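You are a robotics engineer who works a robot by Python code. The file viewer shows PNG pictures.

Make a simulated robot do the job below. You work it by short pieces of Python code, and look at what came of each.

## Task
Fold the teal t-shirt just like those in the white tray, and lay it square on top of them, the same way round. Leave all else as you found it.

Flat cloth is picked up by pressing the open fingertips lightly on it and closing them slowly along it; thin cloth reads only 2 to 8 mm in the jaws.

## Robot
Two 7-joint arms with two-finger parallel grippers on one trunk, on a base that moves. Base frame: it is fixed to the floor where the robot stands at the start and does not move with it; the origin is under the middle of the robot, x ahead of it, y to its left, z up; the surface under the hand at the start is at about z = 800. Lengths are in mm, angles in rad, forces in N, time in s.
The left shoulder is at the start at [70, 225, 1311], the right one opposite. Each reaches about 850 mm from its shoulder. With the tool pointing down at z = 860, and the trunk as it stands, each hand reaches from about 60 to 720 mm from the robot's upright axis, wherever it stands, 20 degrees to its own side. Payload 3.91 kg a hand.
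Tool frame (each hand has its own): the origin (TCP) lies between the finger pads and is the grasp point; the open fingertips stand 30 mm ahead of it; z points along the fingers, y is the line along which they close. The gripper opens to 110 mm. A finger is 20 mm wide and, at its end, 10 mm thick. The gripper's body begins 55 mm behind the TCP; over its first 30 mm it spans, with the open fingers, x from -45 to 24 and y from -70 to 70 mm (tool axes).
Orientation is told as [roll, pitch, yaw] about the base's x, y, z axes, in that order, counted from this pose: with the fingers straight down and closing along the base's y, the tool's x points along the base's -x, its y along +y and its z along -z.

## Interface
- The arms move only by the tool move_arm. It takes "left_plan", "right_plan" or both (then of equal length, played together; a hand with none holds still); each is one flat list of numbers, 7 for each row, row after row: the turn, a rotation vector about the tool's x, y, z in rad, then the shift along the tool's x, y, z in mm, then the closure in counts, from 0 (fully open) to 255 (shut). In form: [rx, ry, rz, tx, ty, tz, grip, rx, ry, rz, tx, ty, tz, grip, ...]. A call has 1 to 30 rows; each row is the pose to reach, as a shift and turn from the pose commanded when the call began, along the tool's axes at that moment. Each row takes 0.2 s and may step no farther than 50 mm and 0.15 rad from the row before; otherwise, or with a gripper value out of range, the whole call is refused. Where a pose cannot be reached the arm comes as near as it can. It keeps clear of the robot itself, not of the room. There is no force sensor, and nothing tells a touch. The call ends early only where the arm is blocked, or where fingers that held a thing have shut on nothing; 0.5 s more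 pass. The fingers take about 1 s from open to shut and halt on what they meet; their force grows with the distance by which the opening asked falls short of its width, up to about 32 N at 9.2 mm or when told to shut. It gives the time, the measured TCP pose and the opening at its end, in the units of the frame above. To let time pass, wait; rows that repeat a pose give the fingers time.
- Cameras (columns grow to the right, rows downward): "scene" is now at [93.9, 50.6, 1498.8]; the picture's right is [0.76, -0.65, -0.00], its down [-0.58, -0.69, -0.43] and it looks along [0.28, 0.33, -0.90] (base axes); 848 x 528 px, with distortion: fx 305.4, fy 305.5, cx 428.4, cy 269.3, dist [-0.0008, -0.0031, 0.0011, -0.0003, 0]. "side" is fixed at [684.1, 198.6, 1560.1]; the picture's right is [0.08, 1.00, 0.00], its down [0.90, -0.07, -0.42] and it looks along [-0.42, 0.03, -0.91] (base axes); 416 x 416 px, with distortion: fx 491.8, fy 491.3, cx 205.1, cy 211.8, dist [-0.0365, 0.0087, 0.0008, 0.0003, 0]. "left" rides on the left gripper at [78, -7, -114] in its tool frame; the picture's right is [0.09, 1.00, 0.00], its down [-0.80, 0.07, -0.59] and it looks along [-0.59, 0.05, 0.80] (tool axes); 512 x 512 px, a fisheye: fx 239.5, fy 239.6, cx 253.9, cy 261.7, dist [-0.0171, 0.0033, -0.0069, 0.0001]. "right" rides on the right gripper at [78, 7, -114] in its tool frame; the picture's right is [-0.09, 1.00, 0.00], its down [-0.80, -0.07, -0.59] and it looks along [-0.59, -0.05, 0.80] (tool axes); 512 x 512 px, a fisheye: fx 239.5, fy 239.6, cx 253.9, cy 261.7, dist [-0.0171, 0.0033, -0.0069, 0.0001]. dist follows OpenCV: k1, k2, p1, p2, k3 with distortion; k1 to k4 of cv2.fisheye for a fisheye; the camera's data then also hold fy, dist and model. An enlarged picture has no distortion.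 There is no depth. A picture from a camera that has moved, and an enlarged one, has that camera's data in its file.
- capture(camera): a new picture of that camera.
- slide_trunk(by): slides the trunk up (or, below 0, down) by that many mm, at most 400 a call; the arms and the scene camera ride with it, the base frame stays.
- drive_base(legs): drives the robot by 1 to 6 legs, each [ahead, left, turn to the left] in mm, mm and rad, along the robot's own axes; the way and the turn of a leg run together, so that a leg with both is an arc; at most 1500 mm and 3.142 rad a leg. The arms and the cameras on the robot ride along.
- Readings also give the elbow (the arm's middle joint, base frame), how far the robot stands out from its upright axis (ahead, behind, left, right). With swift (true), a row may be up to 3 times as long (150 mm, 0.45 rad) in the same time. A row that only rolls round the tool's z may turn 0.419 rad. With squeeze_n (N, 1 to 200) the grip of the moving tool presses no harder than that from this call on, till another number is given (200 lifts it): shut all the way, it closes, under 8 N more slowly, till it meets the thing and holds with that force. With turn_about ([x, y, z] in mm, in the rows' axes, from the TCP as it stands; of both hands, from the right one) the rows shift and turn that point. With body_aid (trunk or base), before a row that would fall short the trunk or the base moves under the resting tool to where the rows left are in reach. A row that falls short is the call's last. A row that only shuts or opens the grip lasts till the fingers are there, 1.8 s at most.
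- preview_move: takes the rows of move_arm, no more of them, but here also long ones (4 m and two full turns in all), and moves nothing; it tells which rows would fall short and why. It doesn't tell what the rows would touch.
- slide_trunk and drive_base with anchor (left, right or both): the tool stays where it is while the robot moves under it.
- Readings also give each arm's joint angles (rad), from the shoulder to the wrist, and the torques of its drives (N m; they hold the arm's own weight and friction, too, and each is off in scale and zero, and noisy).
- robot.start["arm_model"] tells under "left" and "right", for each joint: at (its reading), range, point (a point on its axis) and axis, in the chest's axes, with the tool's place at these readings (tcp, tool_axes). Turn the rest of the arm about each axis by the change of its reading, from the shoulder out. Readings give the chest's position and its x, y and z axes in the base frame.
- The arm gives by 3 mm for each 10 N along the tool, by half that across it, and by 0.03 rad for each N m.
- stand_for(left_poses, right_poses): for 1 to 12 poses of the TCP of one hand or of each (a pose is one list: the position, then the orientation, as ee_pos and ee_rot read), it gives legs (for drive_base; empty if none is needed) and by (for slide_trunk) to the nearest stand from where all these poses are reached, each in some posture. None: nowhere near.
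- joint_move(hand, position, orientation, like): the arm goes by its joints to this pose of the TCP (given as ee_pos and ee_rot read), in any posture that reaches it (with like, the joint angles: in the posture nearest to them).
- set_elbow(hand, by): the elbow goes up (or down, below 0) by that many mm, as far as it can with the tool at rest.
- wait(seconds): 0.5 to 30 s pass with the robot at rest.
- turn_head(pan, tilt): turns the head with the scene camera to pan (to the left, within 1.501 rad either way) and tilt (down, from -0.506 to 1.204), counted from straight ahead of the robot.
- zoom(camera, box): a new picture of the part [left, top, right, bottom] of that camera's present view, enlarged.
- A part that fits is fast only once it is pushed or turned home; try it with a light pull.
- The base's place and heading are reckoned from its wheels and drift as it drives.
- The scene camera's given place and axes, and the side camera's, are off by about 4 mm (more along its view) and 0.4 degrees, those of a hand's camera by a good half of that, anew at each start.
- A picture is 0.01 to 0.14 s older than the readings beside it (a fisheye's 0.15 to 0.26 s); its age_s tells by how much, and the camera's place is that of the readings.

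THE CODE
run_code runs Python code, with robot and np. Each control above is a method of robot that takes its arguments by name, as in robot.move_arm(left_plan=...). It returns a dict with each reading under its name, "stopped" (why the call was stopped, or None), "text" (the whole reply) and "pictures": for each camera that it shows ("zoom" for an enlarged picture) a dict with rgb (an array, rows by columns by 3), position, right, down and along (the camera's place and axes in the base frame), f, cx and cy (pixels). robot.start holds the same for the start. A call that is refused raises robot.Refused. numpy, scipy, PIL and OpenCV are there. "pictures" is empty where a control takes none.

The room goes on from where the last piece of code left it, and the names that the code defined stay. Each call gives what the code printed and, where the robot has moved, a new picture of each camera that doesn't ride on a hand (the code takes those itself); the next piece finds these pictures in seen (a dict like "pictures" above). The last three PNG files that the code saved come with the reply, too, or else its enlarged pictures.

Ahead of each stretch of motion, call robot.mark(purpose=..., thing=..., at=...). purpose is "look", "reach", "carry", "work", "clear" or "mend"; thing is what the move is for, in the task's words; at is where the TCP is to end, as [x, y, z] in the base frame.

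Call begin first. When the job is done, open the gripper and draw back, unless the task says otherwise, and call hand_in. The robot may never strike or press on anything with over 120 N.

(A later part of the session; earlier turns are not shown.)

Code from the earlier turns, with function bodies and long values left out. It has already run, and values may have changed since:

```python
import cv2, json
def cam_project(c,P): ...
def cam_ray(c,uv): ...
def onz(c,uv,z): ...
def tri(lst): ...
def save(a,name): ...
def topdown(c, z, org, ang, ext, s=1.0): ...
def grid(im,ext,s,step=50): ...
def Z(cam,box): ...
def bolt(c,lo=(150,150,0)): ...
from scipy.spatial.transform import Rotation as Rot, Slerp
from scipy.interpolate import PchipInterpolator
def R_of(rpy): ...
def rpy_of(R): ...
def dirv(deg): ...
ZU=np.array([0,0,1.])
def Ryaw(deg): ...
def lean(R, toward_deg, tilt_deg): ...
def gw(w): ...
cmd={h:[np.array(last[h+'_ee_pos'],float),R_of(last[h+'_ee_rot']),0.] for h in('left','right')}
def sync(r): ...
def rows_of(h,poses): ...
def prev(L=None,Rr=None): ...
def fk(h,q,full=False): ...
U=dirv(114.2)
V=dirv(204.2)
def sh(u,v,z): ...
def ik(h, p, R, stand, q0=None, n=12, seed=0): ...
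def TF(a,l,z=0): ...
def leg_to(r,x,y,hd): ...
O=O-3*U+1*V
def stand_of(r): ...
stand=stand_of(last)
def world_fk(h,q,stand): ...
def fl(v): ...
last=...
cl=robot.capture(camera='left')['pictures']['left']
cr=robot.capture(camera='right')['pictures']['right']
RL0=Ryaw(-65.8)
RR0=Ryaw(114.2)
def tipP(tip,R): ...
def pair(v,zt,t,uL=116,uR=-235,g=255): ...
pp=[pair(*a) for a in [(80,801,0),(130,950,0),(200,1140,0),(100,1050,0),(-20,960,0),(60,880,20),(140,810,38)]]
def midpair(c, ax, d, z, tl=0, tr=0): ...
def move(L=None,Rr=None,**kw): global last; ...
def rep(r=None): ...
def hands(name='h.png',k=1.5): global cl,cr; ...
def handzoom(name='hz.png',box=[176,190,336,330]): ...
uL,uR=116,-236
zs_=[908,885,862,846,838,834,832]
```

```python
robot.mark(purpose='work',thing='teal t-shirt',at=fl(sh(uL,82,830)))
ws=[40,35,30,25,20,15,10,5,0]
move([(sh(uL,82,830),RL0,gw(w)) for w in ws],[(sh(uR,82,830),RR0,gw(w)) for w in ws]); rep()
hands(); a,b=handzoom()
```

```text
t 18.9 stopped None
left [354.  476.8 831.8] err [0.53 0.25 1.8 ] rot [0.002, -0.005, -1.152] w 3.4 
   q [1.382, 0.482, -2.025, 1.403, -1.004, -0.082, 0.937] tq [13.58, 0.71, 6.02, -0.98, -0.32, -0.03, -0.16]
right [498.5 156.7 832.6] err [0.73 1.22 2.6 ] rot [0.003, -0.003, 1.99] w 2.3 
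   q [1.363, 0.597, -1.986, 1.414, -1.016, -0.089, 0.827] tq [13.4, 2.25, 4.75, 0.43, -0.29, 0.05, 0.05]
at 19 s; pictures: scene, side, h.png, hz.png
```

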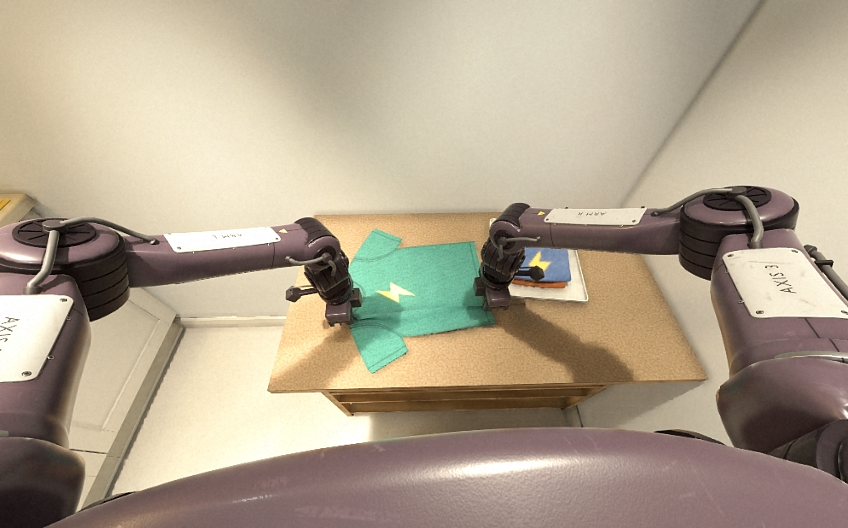

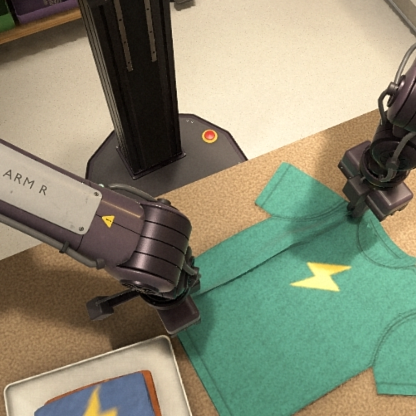

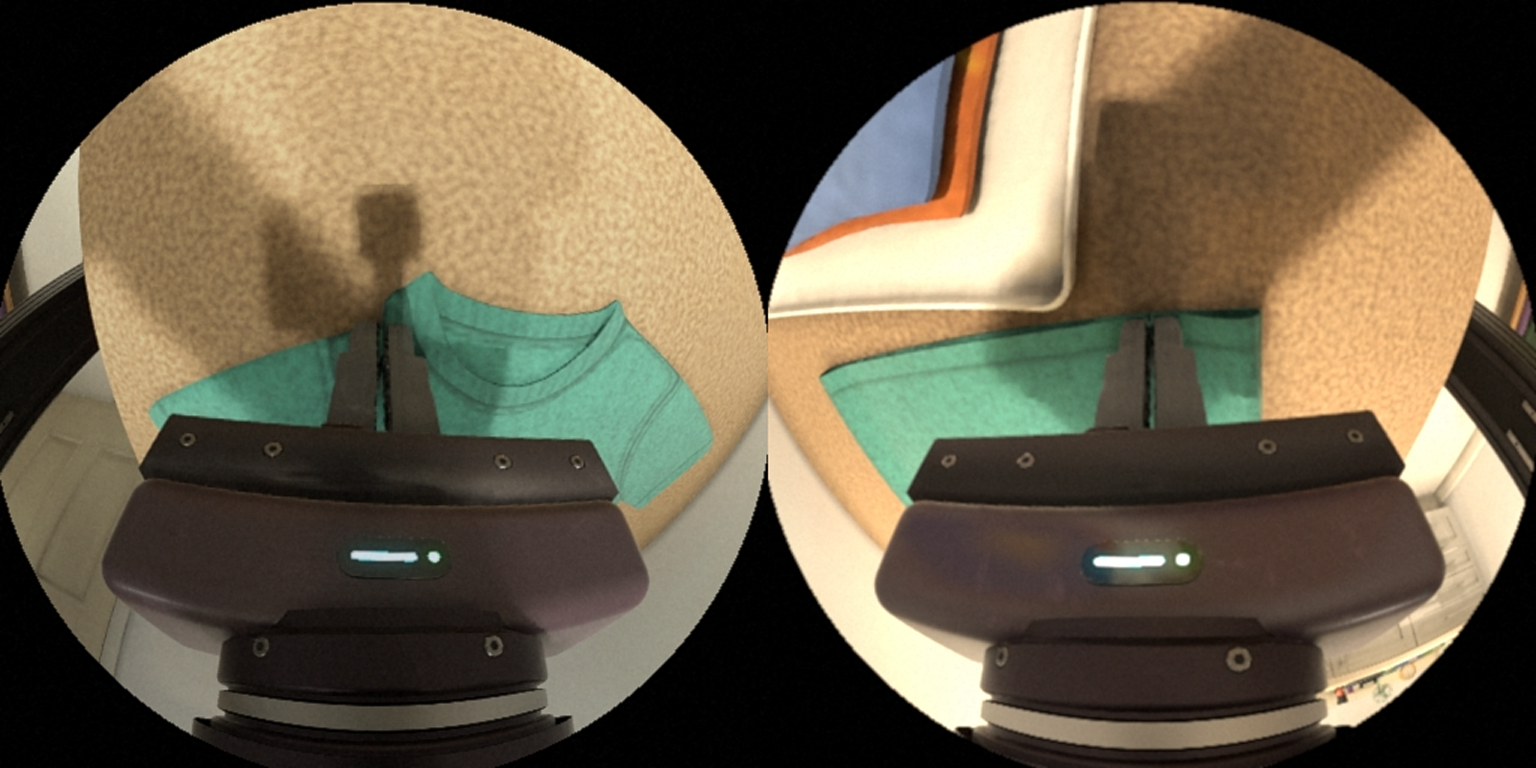

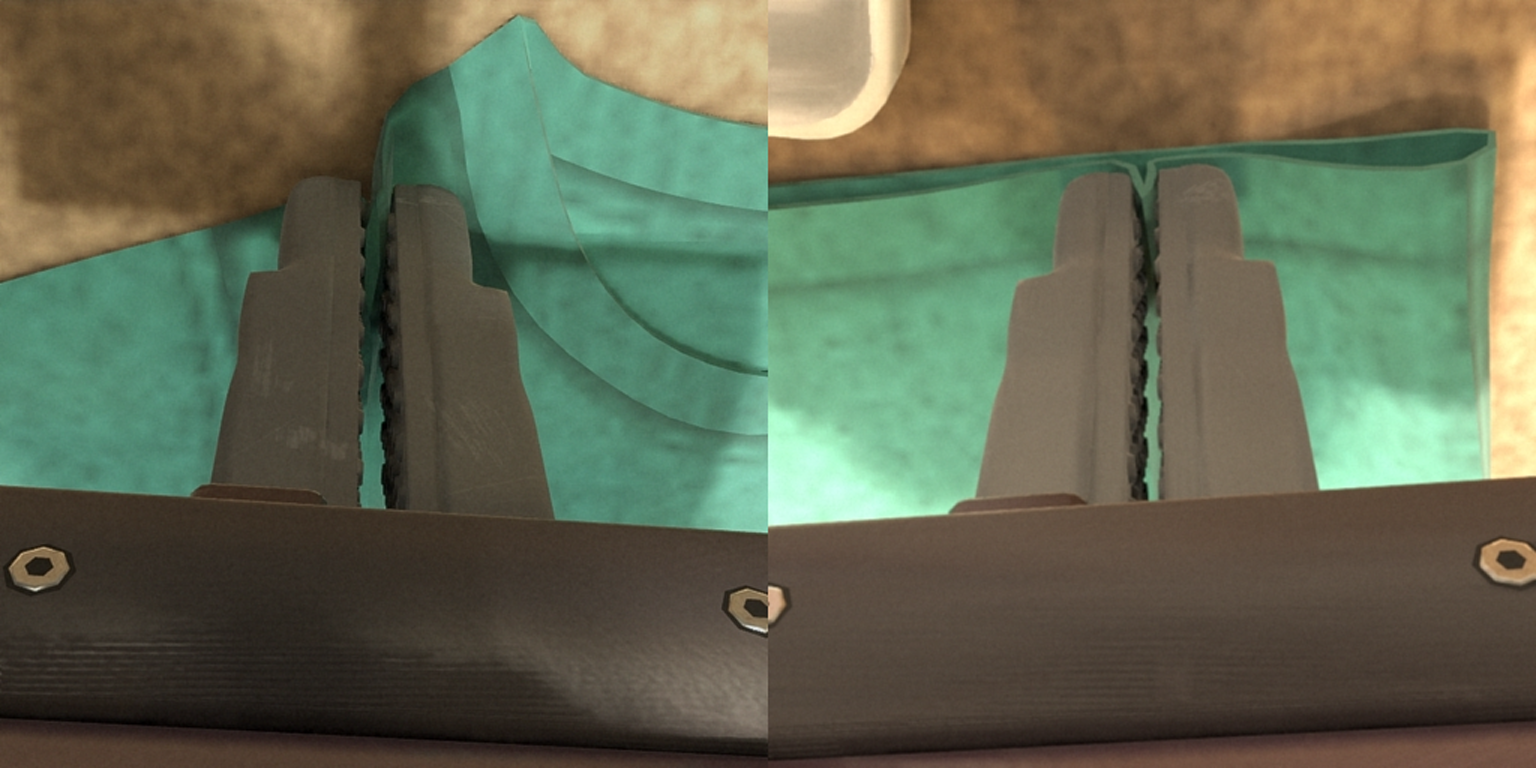

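```python
def interp(keys,n=None,ease=True,maxstep=35,maxrot=0.13):
    # keys: list of (p,R,g), first is the present pose; smooth path through them
    P=np.array([k[0] for k in keys]);Rs=Rot.from_matrix(np.array([k[1] for k in keys]));G=np.array([k[2] for k in keys],float)
    seg=np.maximum(np.linalg.norm(np.diff(P,axis=0),axis=1)/maxstep,(Rs[:-1].inv()*Rs[1:]).magnitude()/maxrot)+1e-3
    return P,Rs,G,seg
def paths(KL=None,KR=None,maxstep=35,maxrot=0.13,minseg=None,slow_end=True):
    K={h:[tuple(cmd[h])]+list(k) for h,k in(('left',KL),('right',KR)) if k}
    D={h:interp(k,maxstep=maxstep,maxrot=maxrot) for h,k in K.items()}
    seg=np.max([d[3] for d in D.values()],axis=0)
    if minseg is not None: seg=np.maximum(seg,minseg)
    t=np.r_[0,np.cumsum(seg)]; n=int(np.ceil(t[-1]))+1
    w=np.ones(n); 
    if n>2: w[0]=0.5; w[-1]=0.5
    ts=np.minimum(np.cumsum(w)/w.sum()*t[-1],t[-1])
    out={}
    for h,(P,Rs,G,_) in D.items():
        pp=PchipInterpolator(t,P)(ts); rr=Slerp(t,Rs)(ts).as_matrix(); gg=np.interp(ts,t,G)
        out[h]=[(pp[i],rr[i],float(gg[i])) for i in range(n)]
    return out.get('left'),out.get('right')
RS=Ryaw(204.2)
def scoop_pose(pin,inward_deg,R0,w,th,zlow=798.5):
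    R=lean(R0,inward_deg,th); yin=dirv(inward_deg)*np.cos(np.radians(th))+ZU*np.sin(np.radians(th))
    inner=np.array([pin[0],pin[1],zlow+(w+5)*np.sin(np.radians(th))])
    return (tipP(inner-yin*w/2,R),R,gw(w))
hover=scoop_pose(sh(-217,95,0),114.2,RS,40,3.5,818)
robot.mark(purpose='mend',thing='teal t-shirt',at=fl(hover[0]))
pre=[(sh(uR,82,831),RR0,gw(w)) for w in (12,20,27,34,40)]
move(None,pre)
_,P=paths(None,[(sh(uR,85,850),Ryaw(120),gw(40)),hover],maxrot=0.135)
print(len(P),prev(None,P))
move(None,P); rep(); hands()
ext=(-320,-130,-100,200)
save(grid(topdown(cr,802,O,np.radians(114.2),ext,3),ext,3),'a1.png')
```

```text
13 every row is in reach
t 24.3 stopped None
left [354.1 476.7 831.8] err [0.63 0.15 1.8 ] rot [0.002, -0.003, -1.152] w 3.4 
   q [1.381, 0.482, -2.025, 1.403, -1.004, -0.082, 0.937] tq [13.86, 0.48, 6.19, -0.44, -0.23, -0.02, -0.13]
right [486.1 149.2 850.9] err [-0.95  1.6   1.43] rot [-0.059, -0.003, -2.717] w 40.1 
   q [1.525, 0.632, -2.183, 1.557, -0.883, 0.007, -0.648] tq [16.18, 0.93, 6.87, 0.28, 0.04, 0.11, 0.16]
at 24 s; pictures: scene, side, h.png, a1.png
```

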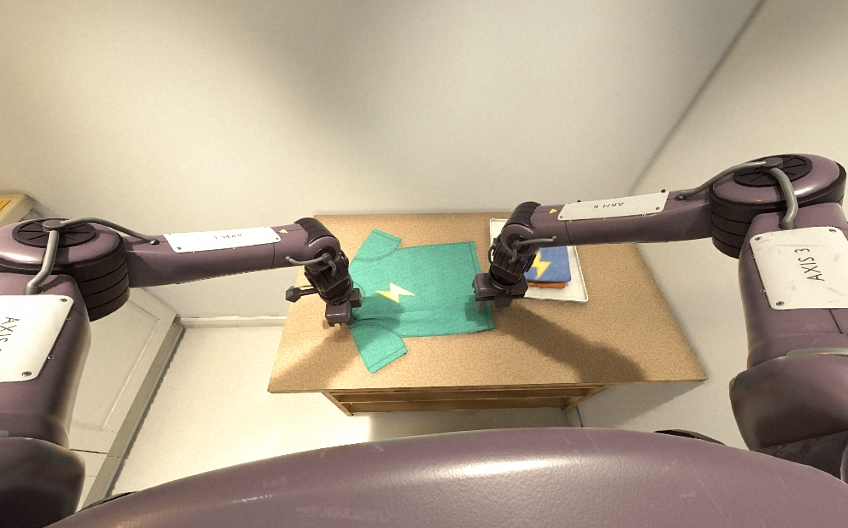

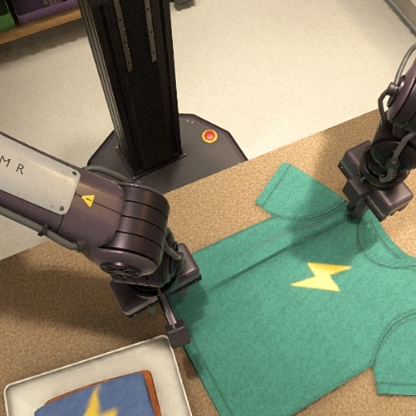

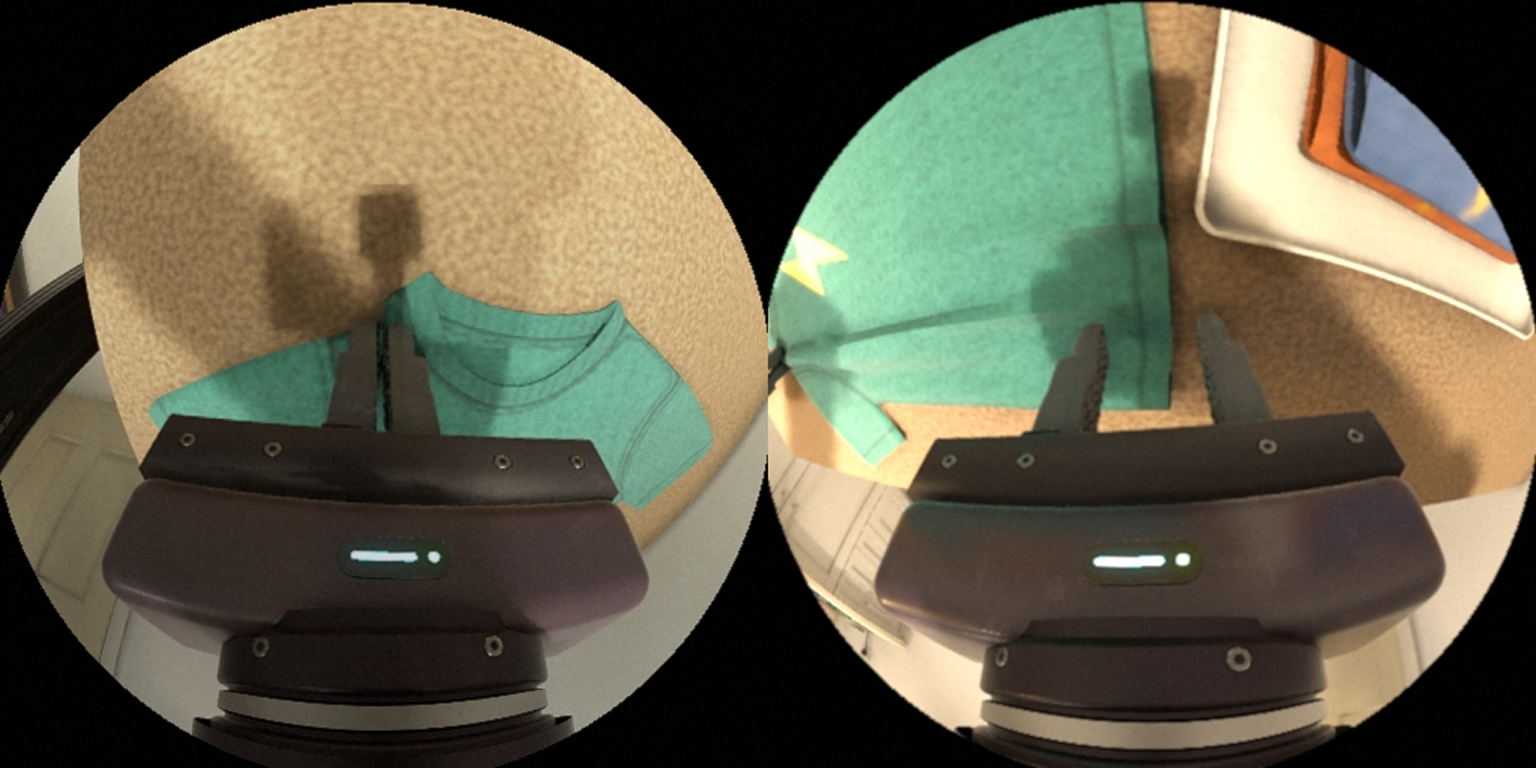

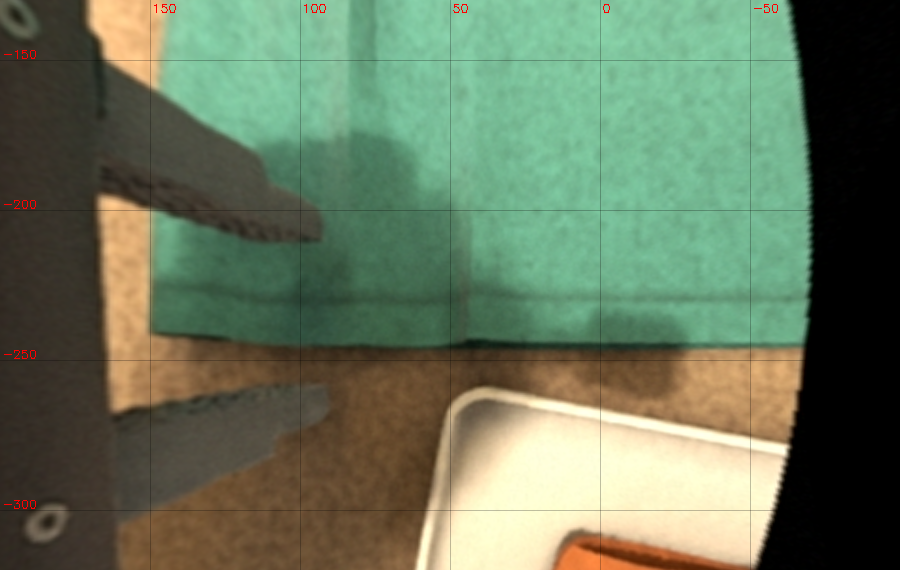

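```python
pin=sh(-216,95,0)
P=[scoop_pose(pin,114.2,RS,40,3.5,z) for z in (810,803,799.5,798)]
P+=[scoop_pose(pin,114.2,RS,w,th,798) for w,th in [(35,4),(30,4.5),(25,5.5),(20,6.5),(15,7),(10,7),(5,7)]]
p,R,g=P[-1]; P.append((p+U*1.0,R,255))
robot.mark(purpose='mend',thing='teal t-shirt',at=fl(P[-1][0]))
move(None,P); rep(); hands(); a,b=handzoom()
```

```text
t 27.3 stopped None
left [354.1 476.7 831.8] err [0.63 0.15 1.8 ] rot [0.002, -0.003, -1.152] w 3.4 
   q [1.381, 0.482, -2.025, 1.401, -1.004, -0.082, 0.937] tq [13.59, 0.83, 5.83, -0.7, -0.14, -0.06, -0.14]
right [480.1 164.5 831.7] err [0.28 0.79 3.01] rot [-0.122, -0.004, -2.721] w 2.7 
   q [1.461, 0.613, -2.164, 1.506, -0.815, 0.024, -0.67] tq [13.67, 0.39, 5.71, 1.47, 0.45, 0.39, 0.1]
at 27 s; pictures: scene, side, h.png, hz.png
```

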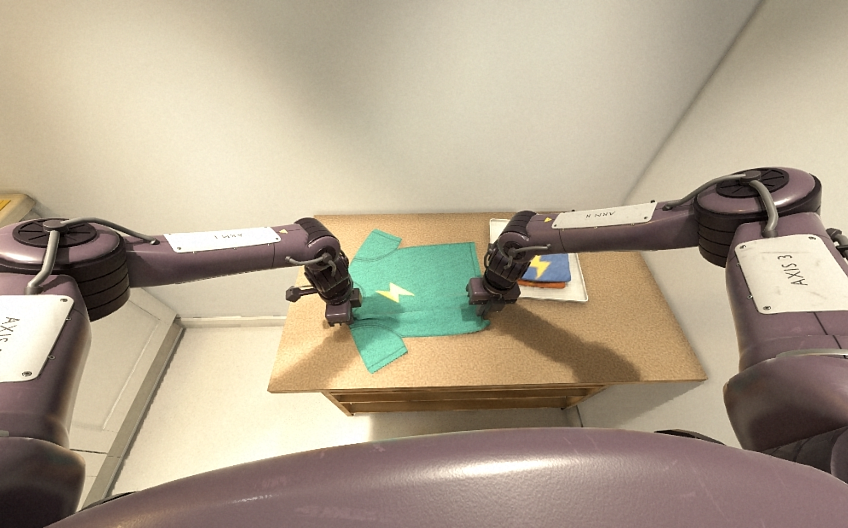

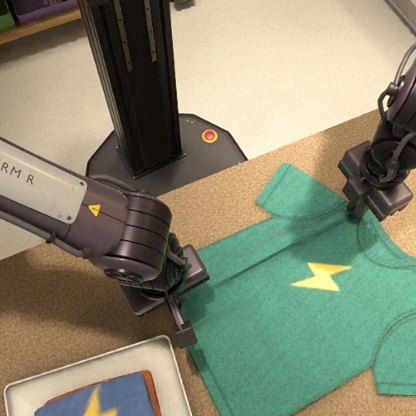

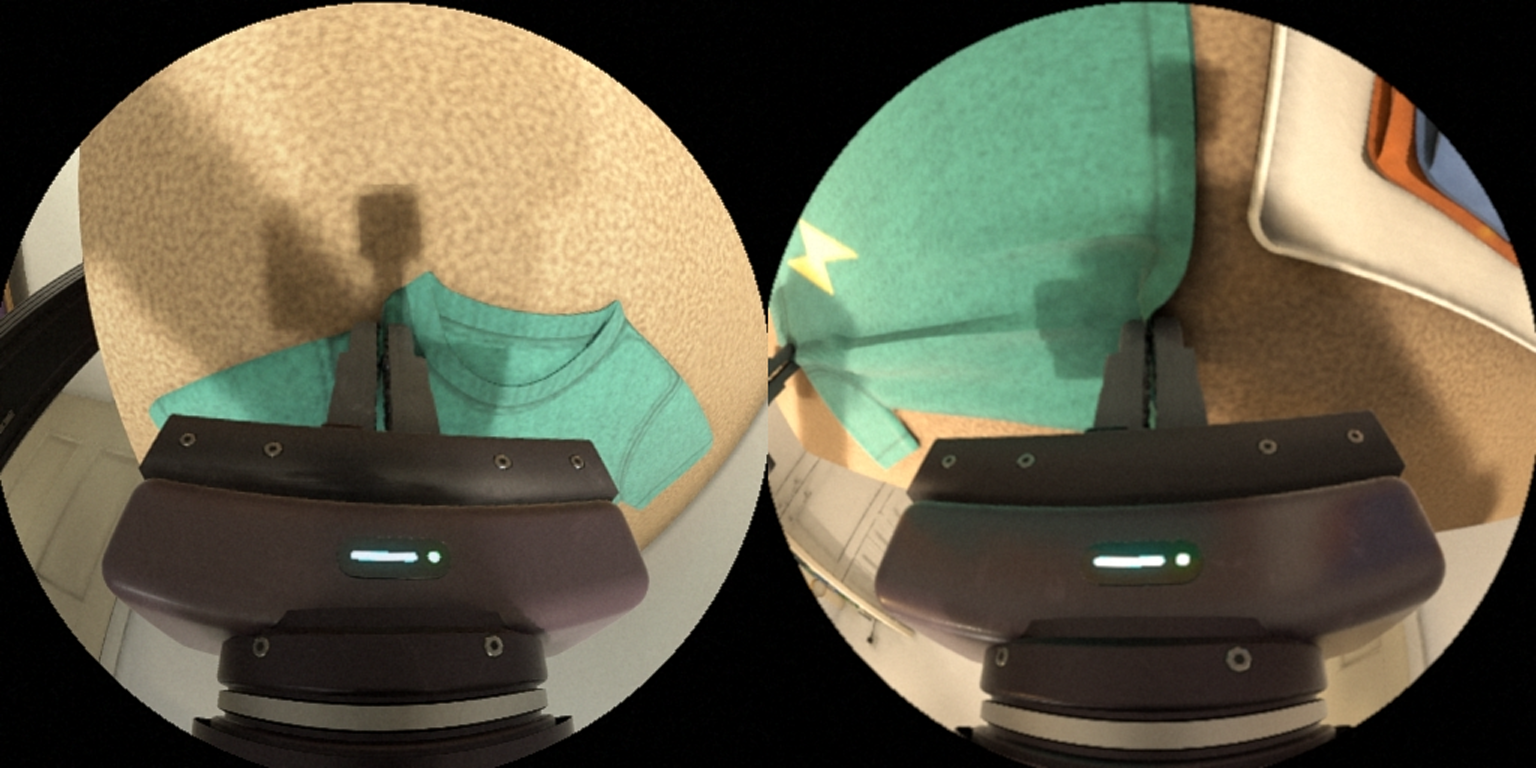

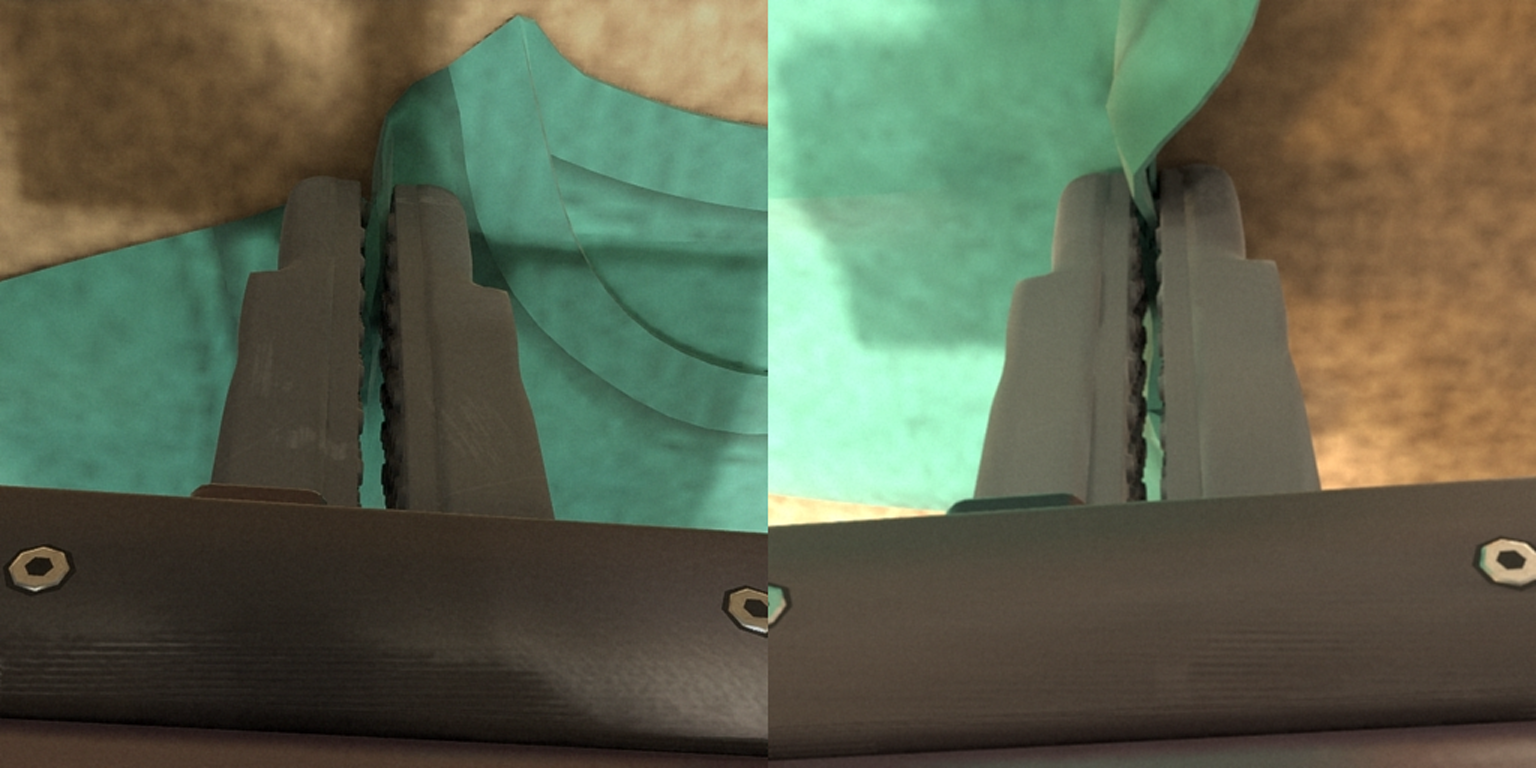

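```python
def toT(p): return np.array([np.dot(p[:3],dirv(19.9)),np.dot(p[:3],dirv(109.9))])
c0=sh(-50.5,82,0); print('c0',toT(c0))
def hang(c,h,ax,tl=0,tr=0,inr=15,inl=0,D=335,dzr=None,g=255):
    # c: middle of the held line, h: left fingertip height over table; tl,tr: lean of the fingers away from the robot
    RL=lean(lean(Ryaw(ax-180),ax+180,inl),ax-90,tl); RR=lean(lean(Ryaw(ax+90),ax,inr),ax-90,tr)
    if dzr is None: dzr=min(20,h*0.4)
    return (tipP(c+dirv(ax)*D/2+ZU*(800+h),RL),RL,g),(tipP(c-dirv(ax)*D/2+dirv(ax+90)*13+ZU*(800+h+dzr),RR),RR,g)
axF=122
CF=TF(583,215)+dirv(axF-90)*82   # final middle of fold line A
print('CF',toT(CF))
away=dirv(axF-90)
keys=[(c0,2,114.2,0,0),(c0-away*15,110,115,0,0),(CF-away*345,330,axF,10,10),(CF-away*230,205,axF,5,10),(CF-away*120,105,axF,0,10),(CF,8,axF,0,10),(CF,8,axF,-25,10)]
for cz in (1310,1230,1170):
    st_=stand[:3]+(cz,); print(cz)
    q={h:np.array(last[h+'_joint angles']) for h in cmd}
    for k in keys:
        a,b=hang(*k); s=''
        for h,pz in(('left',a),('right',b)):
            o=ik(h,pz[0],pz[1],st_,q[h]); q[h]=o[2]; s+=f' | {o[1]:.0f} {o[2]}'
        print(toT(k[0]),k[1],s)
```

```text
c0 [507.06 161.74]
CF [663.18 232.19]
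1310
[507.06 161.74] 2  | 0 [ 1.28  0.49 -1.86  1.35 -1.1  -0.15  0.86] | 0 [ 1.12  0.78 -1.65  1.45 -0.98 -0.05 -0.98]
[492.39 158.6 ] 110  | 0 [ 1.66  0.56 -2.05  1.69 -1.13  0.03  1.13] | 0 [ 1.54  0.92 -1.85  1.78 -1.09  0.1  -0.74]
[325.84 159.87] 330  | 30 [ 2.25  0.8  -1.71  2.51 -1.47  0.49  1.83] | 7 [ 1.98  1.28 -1.43  2.51 -1.47  0.48 -0.39]
[438.29 183.98] 205  | 0 [ 2.01  0.79 -2.12  2.19 -1.2   0.03  1.47] | 0 [ 1.79  1.05 -1.84  2.13 -1.13  0.06 -0.64]
[545.84 207.03] 105  | 0 [ 1.62  0.61 -2.03  1.54 -1.14  0.06  1.07] | 0 [ 1.46  0.75 -1.75  1.57 -1.01  0.02 -0.92]
[663.18 232.19] 8  | 0 [ 1.32  0.08 -2.25  0.43 -0.99  0.49  0.72] | 0 [ 1.27  0.12 -1.99  0.46 -0.82  0.44 -1.18]
[663.18 232.19] 8  | 62 [ 1.3   0.02 -2.57  0.32 -0.9   0.97  0.84] | 0 [ 1.27  0.12 -1.99  0.46 -0.82  0.44 -1.18]
1230
[507.06 161.74] 2  | 0 [ 1.56  0.53 -2.01  1.56 -1.12 -0.    1.03] | 0 [ 1.38  0.86 -1.78  1.64 -1.05  0.04 -0.81]
[492.39 158.6 ] 110  | 0 [ 1.92  0.56 -2.13  1.8  -1.15  0.21  1.21] | 0 [ 1.84  0.94 -1.97  1.87 -1.15  0.26 -0.63]
[325.84 159.87] 330  | 9 [ 2.59  0.86 -1.68  2.51 -1.47  0.79  1.78] | 0 [ 2.57  1.21 -1.76  2.44 -1.44  0.76 -0.35]
[438.29 183.98] 205  | 0 [ 2.29  0.78 -2.14  2.23 -1.24  0.29  1.51] | 0 [ 2.1   1.03 -1.92  2.16 -1.19  0.28 -0.55]
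[545.84 207.03] 105  | 0 [ 1.89  0.61 -2.14  1.65 -1.17  0.23  1.15] | 0 [ 1.72  0.77 -1.87  1.67 -1.06  0.16 -0.79]
[663.18 232.19] 8  | 0 [ 1.49  0.26 -2.04  0.73 -1.17  0.31  0.69] | 0 [ 1.4   0.3  -1.79  0.76 -1.01  0.26 -1.2 ]
[663.18 232.19] 8  | 51 [ 1.46  0.03 -2.57  0.41 -1.09  1.03  0.73] | 0 [ 1.4   0.3  -1.79  0.76 -1.01  0.26 -1.2 ]
1170
[507.06 161.74] 2  | 0 [ 1.76  0.54 -2.09  1.67 -1.14  0.13  1.11] | 0 [ 1.6   0.89 -1.88  1.75 -1.09  0.14 -0.71]
[492.39 158.6 ] 110  | 0 [ 2.11  0.55 -2.17  1.84 -1.17  0.36  1.24] | 0 [ 2.05  0.92 -2.04  1.9  -1.19  0.4  -0.58]
[325.84 159.87] 330  | 0 [ 2.89  0.84 -1.82  2.42 -1.45  0.97  1.67] | 0 [ 2.82  1.1  -1.88  2.3  -1.47  0.93 -0.41]
[438.29 183.98] 205  | 0 [ 2.48  0.76 -2.14  2.21 -1.27  0.48  1.48] | 0 [ 2.31  0.99 -1.95  2.13 -1.24  0.46 -0.52]
[545.84 207.03] 105  | 0 [ 2.07  0.59 -2.2   1.7  -1.19  0.37  1.18] | 0 [ 1.92  0.76 -1.94  1.71 -1.1   0.29 -0.73]
[663.18 232.19] 8  | 0 [ 1.66  0.3  -2.14  0.9  -1.19  0.4   0.79] | 0 [ 1.55  0.36 -1.86  0.91 -1.04  0.32 -1.09]
[663.18 232.19] 8  | 47 [ 1.58  0.04 -2.57  0.48 -1.22  1.07  0.66] | 0 [ 1.55  0.36 -1.86  0.91 -1.04  0.32 -1.09]
at 27 s; pictures: none, as the robot has not moved
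```

```python
k=[hang(c0,25,114.2,inr=9,D=334),hang(c0+V*10,85,114.2,inr=15,D=335)]
L,Rr=paths([a for a,b in k],[b for a,b in k],maxstep=22)
print(len(L),prev(L,Rr))
robot.mark(purpose='work',thing='teal t-shirt',at=fl(L[-1][0]))
move(L,Rr); rep(); hands(); zz=Z('scene',[320,200,540,390]); save(zz['rgb'],'z.png')
```

```text
6 every row is in reach
t 29.1 stopped None
left [343.7 473.2 914.5] err [-0.24 -0.16 -0.5 ] rot [-0.002, 0.0, -1.152] w 3.4 
   q [1.539, 0.585, -1.963, 1.634, -1.161, -0.054, 1.044] tq [15.48, 0.67, 8.7, 0.01, -0.14, -0.05, -0.13]
right [473.2 157.6 935. ] err [0.61 2.21 1.02] rot [-0.256, -0.005, -2.721] w 2.5 
   q [1.667, 0.845, -2.1, 1.77, -0.909, 0.134, -0.658] tq [14.7, 1.6, 7.82, 0.78, 0.46, 0.12, 0.07]
at 30 s; pictures: scene, side, h.png, z.png
```

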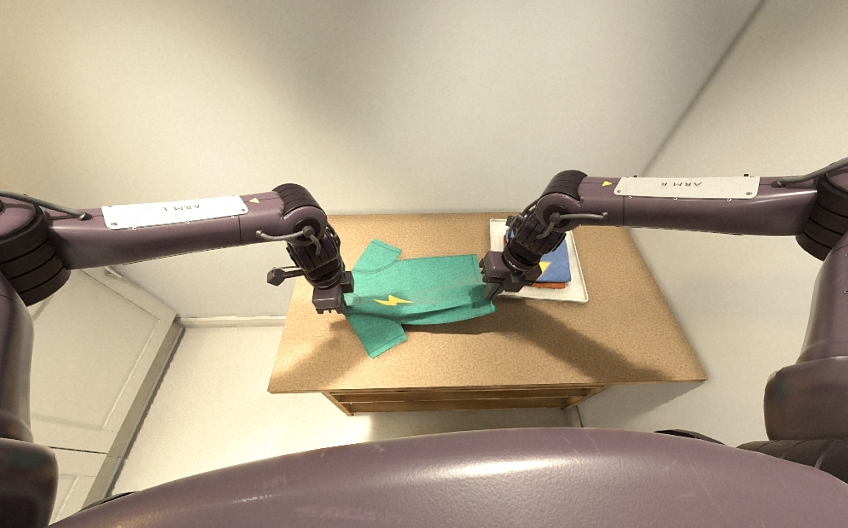

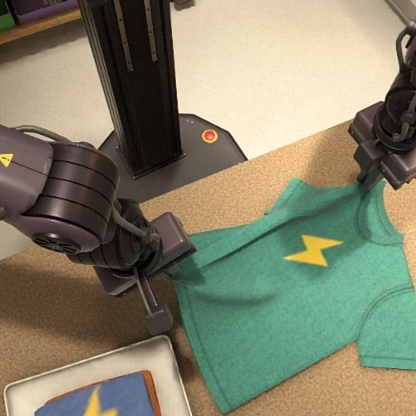

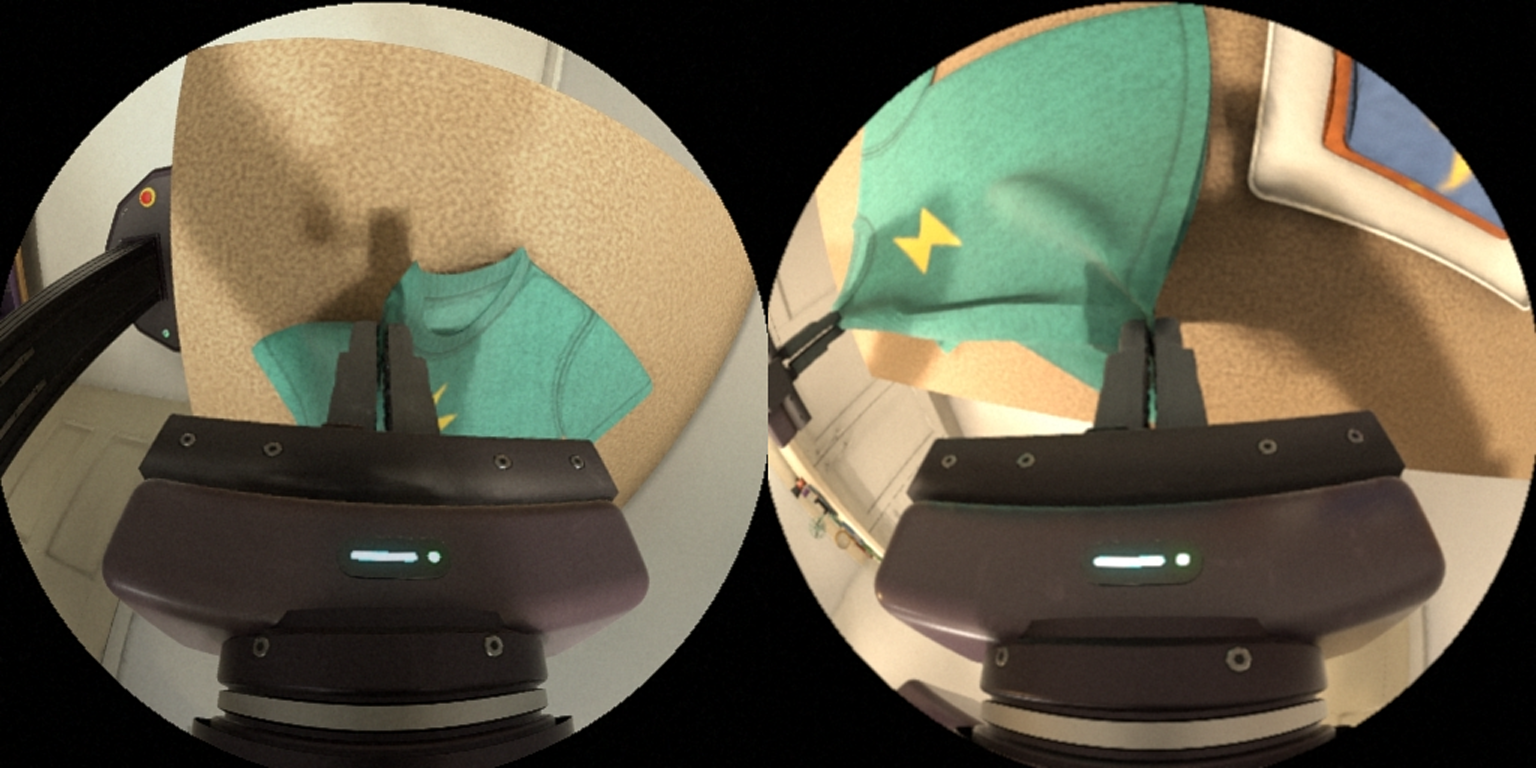

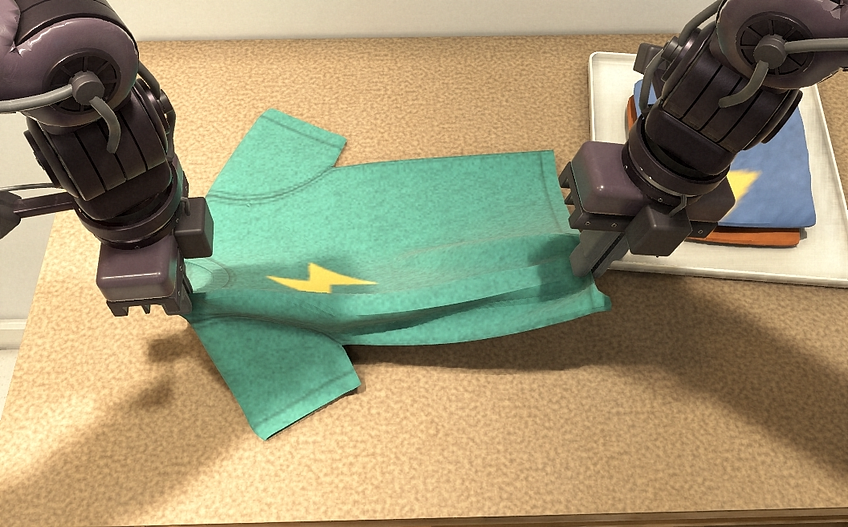

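```python
zz=Z('scene',[300,370,640,440]); save(cv2.resize(zz['rgb'],None,fx=1.6,fy=1.6,interpolation=cv2.INTER_CUBIC),'z.png')
S=seen['scene']
for uv,z in [((352,415),0),((566,408),0),((322,392),770),((615,384),770),((270,389),800),((707,378),800),((315,215),800),((618,211),800)]:
    print(uv,z,toT(onz(S,[uv],z)[0]))
save(cv2.resize(c0_right['rgb'][40:220,130:460],None,fx=4,fy=4,interpolation=cv2.INTER_CUBIC),'z2.png')
```

```text
(352, 415) 0 [422.47 480.39]
(566, 408) 0 [ 423.88 -497.79]
(322, 392) 770 [335.07 383.09]
(615, 384) 770 [ 333.42 -302.28]
(270, 389) 800 [337.35 490.6 ]
(707, 378) 800 [ 332.86 -500.81]
(315, 215) 800 [882.15 491.72]
(618, 211) 800 [ 873.26 -505.89]
at 30 s; pictures: z.png, z2.png
```

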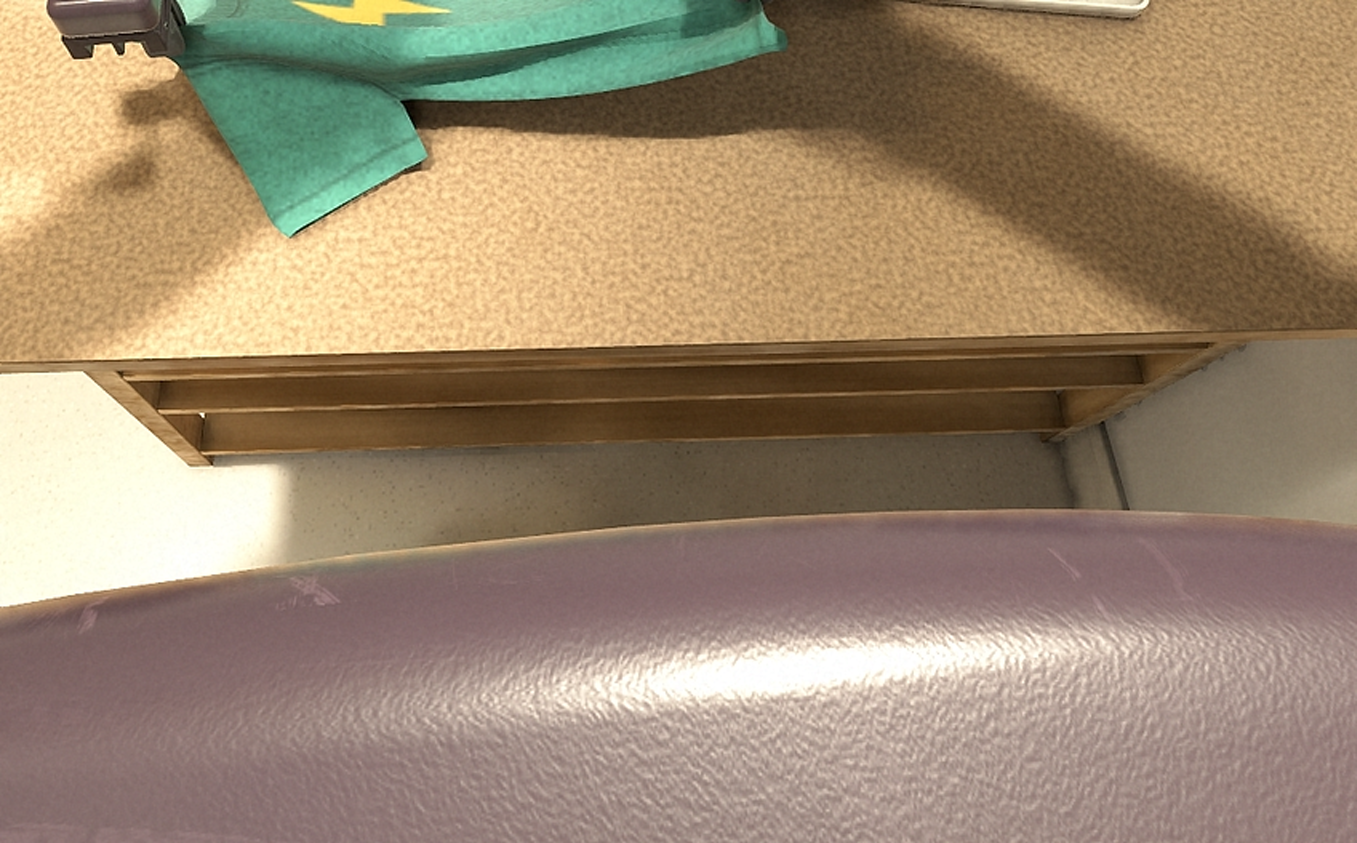

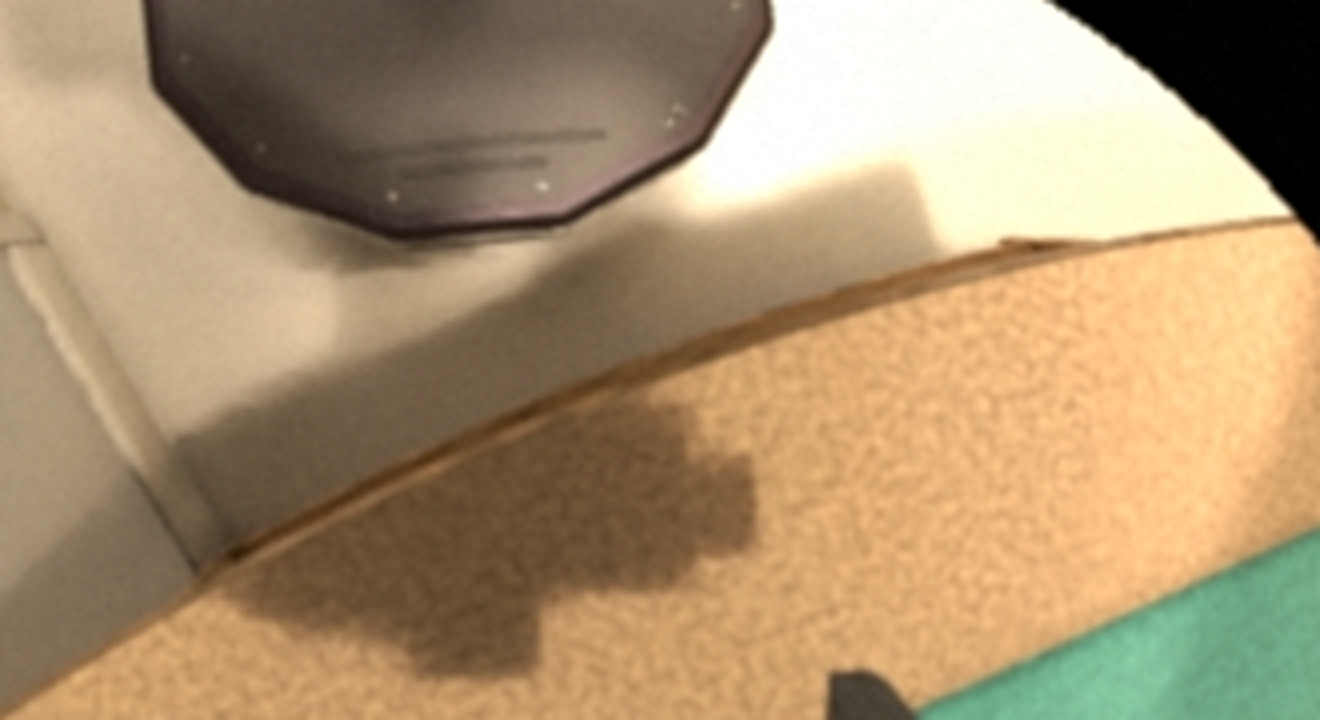

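```python
axF=117
away=dirv(axF-90)
CT=TF(662,205)   # where the fingertips' midpoint ends (18 mm short of the fold)
keys=[(c0+V*10,85,114.2,0,0),(CT-away*255,215,116,-10,-10),(CT-away*305,318,axF,-20,-20),(CT-away*200,200,axF,-12,-10),(CT-away*100,100,axF,-6,0),(CT,7,axF,0,8)]
for cz in (1310,1200):
    st_=stand[:3]+(cz,); print(cz)
    q={h:np.array(last[h+'_joint angles']) for h in cmd}
    for k in keys:
        a,b=hang(*k); s=''
        for h,pz in(('left',a),('right',b)):
            o=ik(h,pz[0],pz[1],st_,q[h]); q[h]=o[2]; s+=f' | {o[1]:.0f} {o[2]}'
        print(toT(k[0]),k[1],s)
kk=[hang(*k) for k in keys[1:]]
print(prev([a for a,b in kk],[b for a,b in kk]))
```

```text
1310
[497.08 160.99] 85  | 0 [ 1.57  0.55 -2.02  1.61 -1.12 -0.01  1.05] | 0 [ 1.45  0.9  -1.81  1.73 -1.06  0.06 -0.76]
[408.96 173.48] 215  | 0 [ 2.06  0.67 -2.19  2.02 -1.19  0.39  1.3 ] | 0 [ 1.99  0.94 -2.05  2.06 -1.18  0.43 -0.46]
[359.34 167.3 ] 318  | 0 [ 2.4   0.65 -2.25  2.11 -1.23  0.83  1.34] | 0 [ 2.38  0.88 -2.18  2.11 -1.26  0.86 -0.39]
[463.53 180.28] 200  | 0 [ 1.99  0.56 -2.23  1.76 -1.18  0.47  1.17] | 0 [ 1.93  0.78 -2.08  1.81 -1.15  0.48 -0.57]
[562.77 192.64] 100  | 0 [ 1.62  0.41 -2.11  1.24 -1.16  0.29  0.9 ] | 0 [ 1.55  0.64 -1.9   1.4  -1.06  0.24 -0.83]
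[662. 205.] 7  | 0 [ 1.32 -0.03 -2.55  0.38 -0.8   0.71  0.89] | 0 [ 1.23  0.27 -1.73  0.59 -0.94  0.22 -1.26]
1200
[497.08 160.99] 85  | 0 [ 1.94  0.55 -2.13  1.78 -1.15  0.23  1.18] | 0 [ 1.86  0.93 -1.97  1.87 -1.15  0.27 -0.61]
[408.96 173.48] 215  | 0 [ 2.41  0.64 -2.24  2.05 -1.23  0.7   1.29] | 0 [ 2.36  0.89 -2.12  2.06 -1.25  0.73 -0.41]
[359.34 167.3 ] 318  | 0 [ 2.75  0.51 -2.35  2.02 -1.29  1.18  1.19] | 0 [ 2.74  0.71 -2.32  2.   -1.32  1.22 -0.49]
[463.53 180.28] 200  | 0 [ 2.32  0.51 -2.31  1.81 -1.21  0.75  1.17] | 0 [ 2.28  0.74 -2.18  1.83 -1.2   0.75 -0.53]
[562.77 192.64] 100  | 0 [ 1.94  0.41 -2.24  1.4  -1.18  0.51  0.99] | 0 [ 1.88  0.66 -2.03  1.53 -1.11  0.43 -0.7 ]
[662. 205.] 7  | 0 [ 1.56  0.17 -2.13  0.7  -1.18  0.41  0.66] | 0 [ 1.48  0.44 -1.82  0.98 -1.03  0.25 -1.04]
every row is in reach
at 30 s; pictures: scene, side
```

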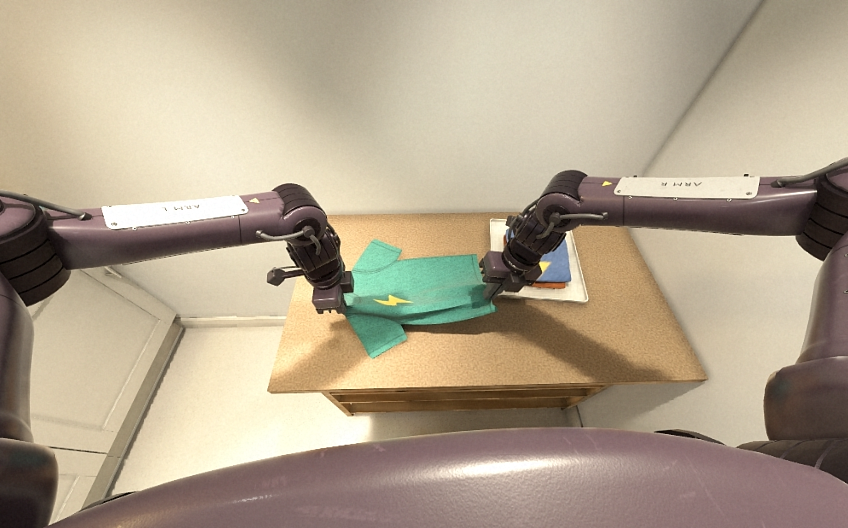

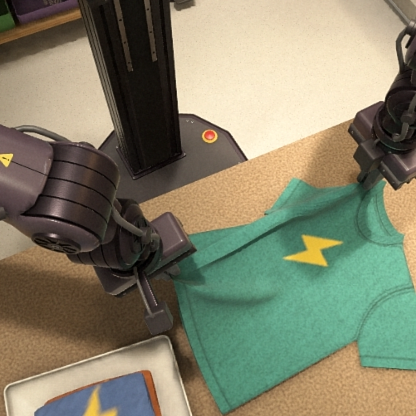

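```python
k=[hang(CT-away*245,205,116,-8,-8),hang(CT-away*300,325,axF,-15,-15)]
L,Rr=paths([a for a,b in k],[b for a,b in k],maxstep=24)
print(len(L),prev(L,Rr))
robot.mark(purpose='work',thing='teal t-shirt',at=fl(L[-1][0]))
move(L,Rr); rep(); hands(); zz=Z('scene',[240,230,600,450]); save(zz['rgb'],'z.png')
```

```text
13 every row is in reach
t 33.4 stopped None
left [ 215.4  434.5 1154.2] err [-0.87 -0.16  0.22] rot [-0.257, -0.003, -1.101] w 3.4 
   q [2.405, 0.733, -2.155, 2.187, -1.293, 0.744, 1.377] tq [10.78, -2.24, 7.23, -4.06, -0.2, 0.25, -0.12]
right [ 360.4  124.8 1174. ] err [0.34 1.57 1.01] rot [-0.262, -0.269, -2.667] w 2.5 
   q [2.351, 0.939, -2.07, 2.157, -1.309, 0.799, -0.372] tq [10.94, -2.04, 7.29, -2.7, 0.21, 0.35, 0.14]
at 34 s; pictures: scene, side, h.png, z.png
```

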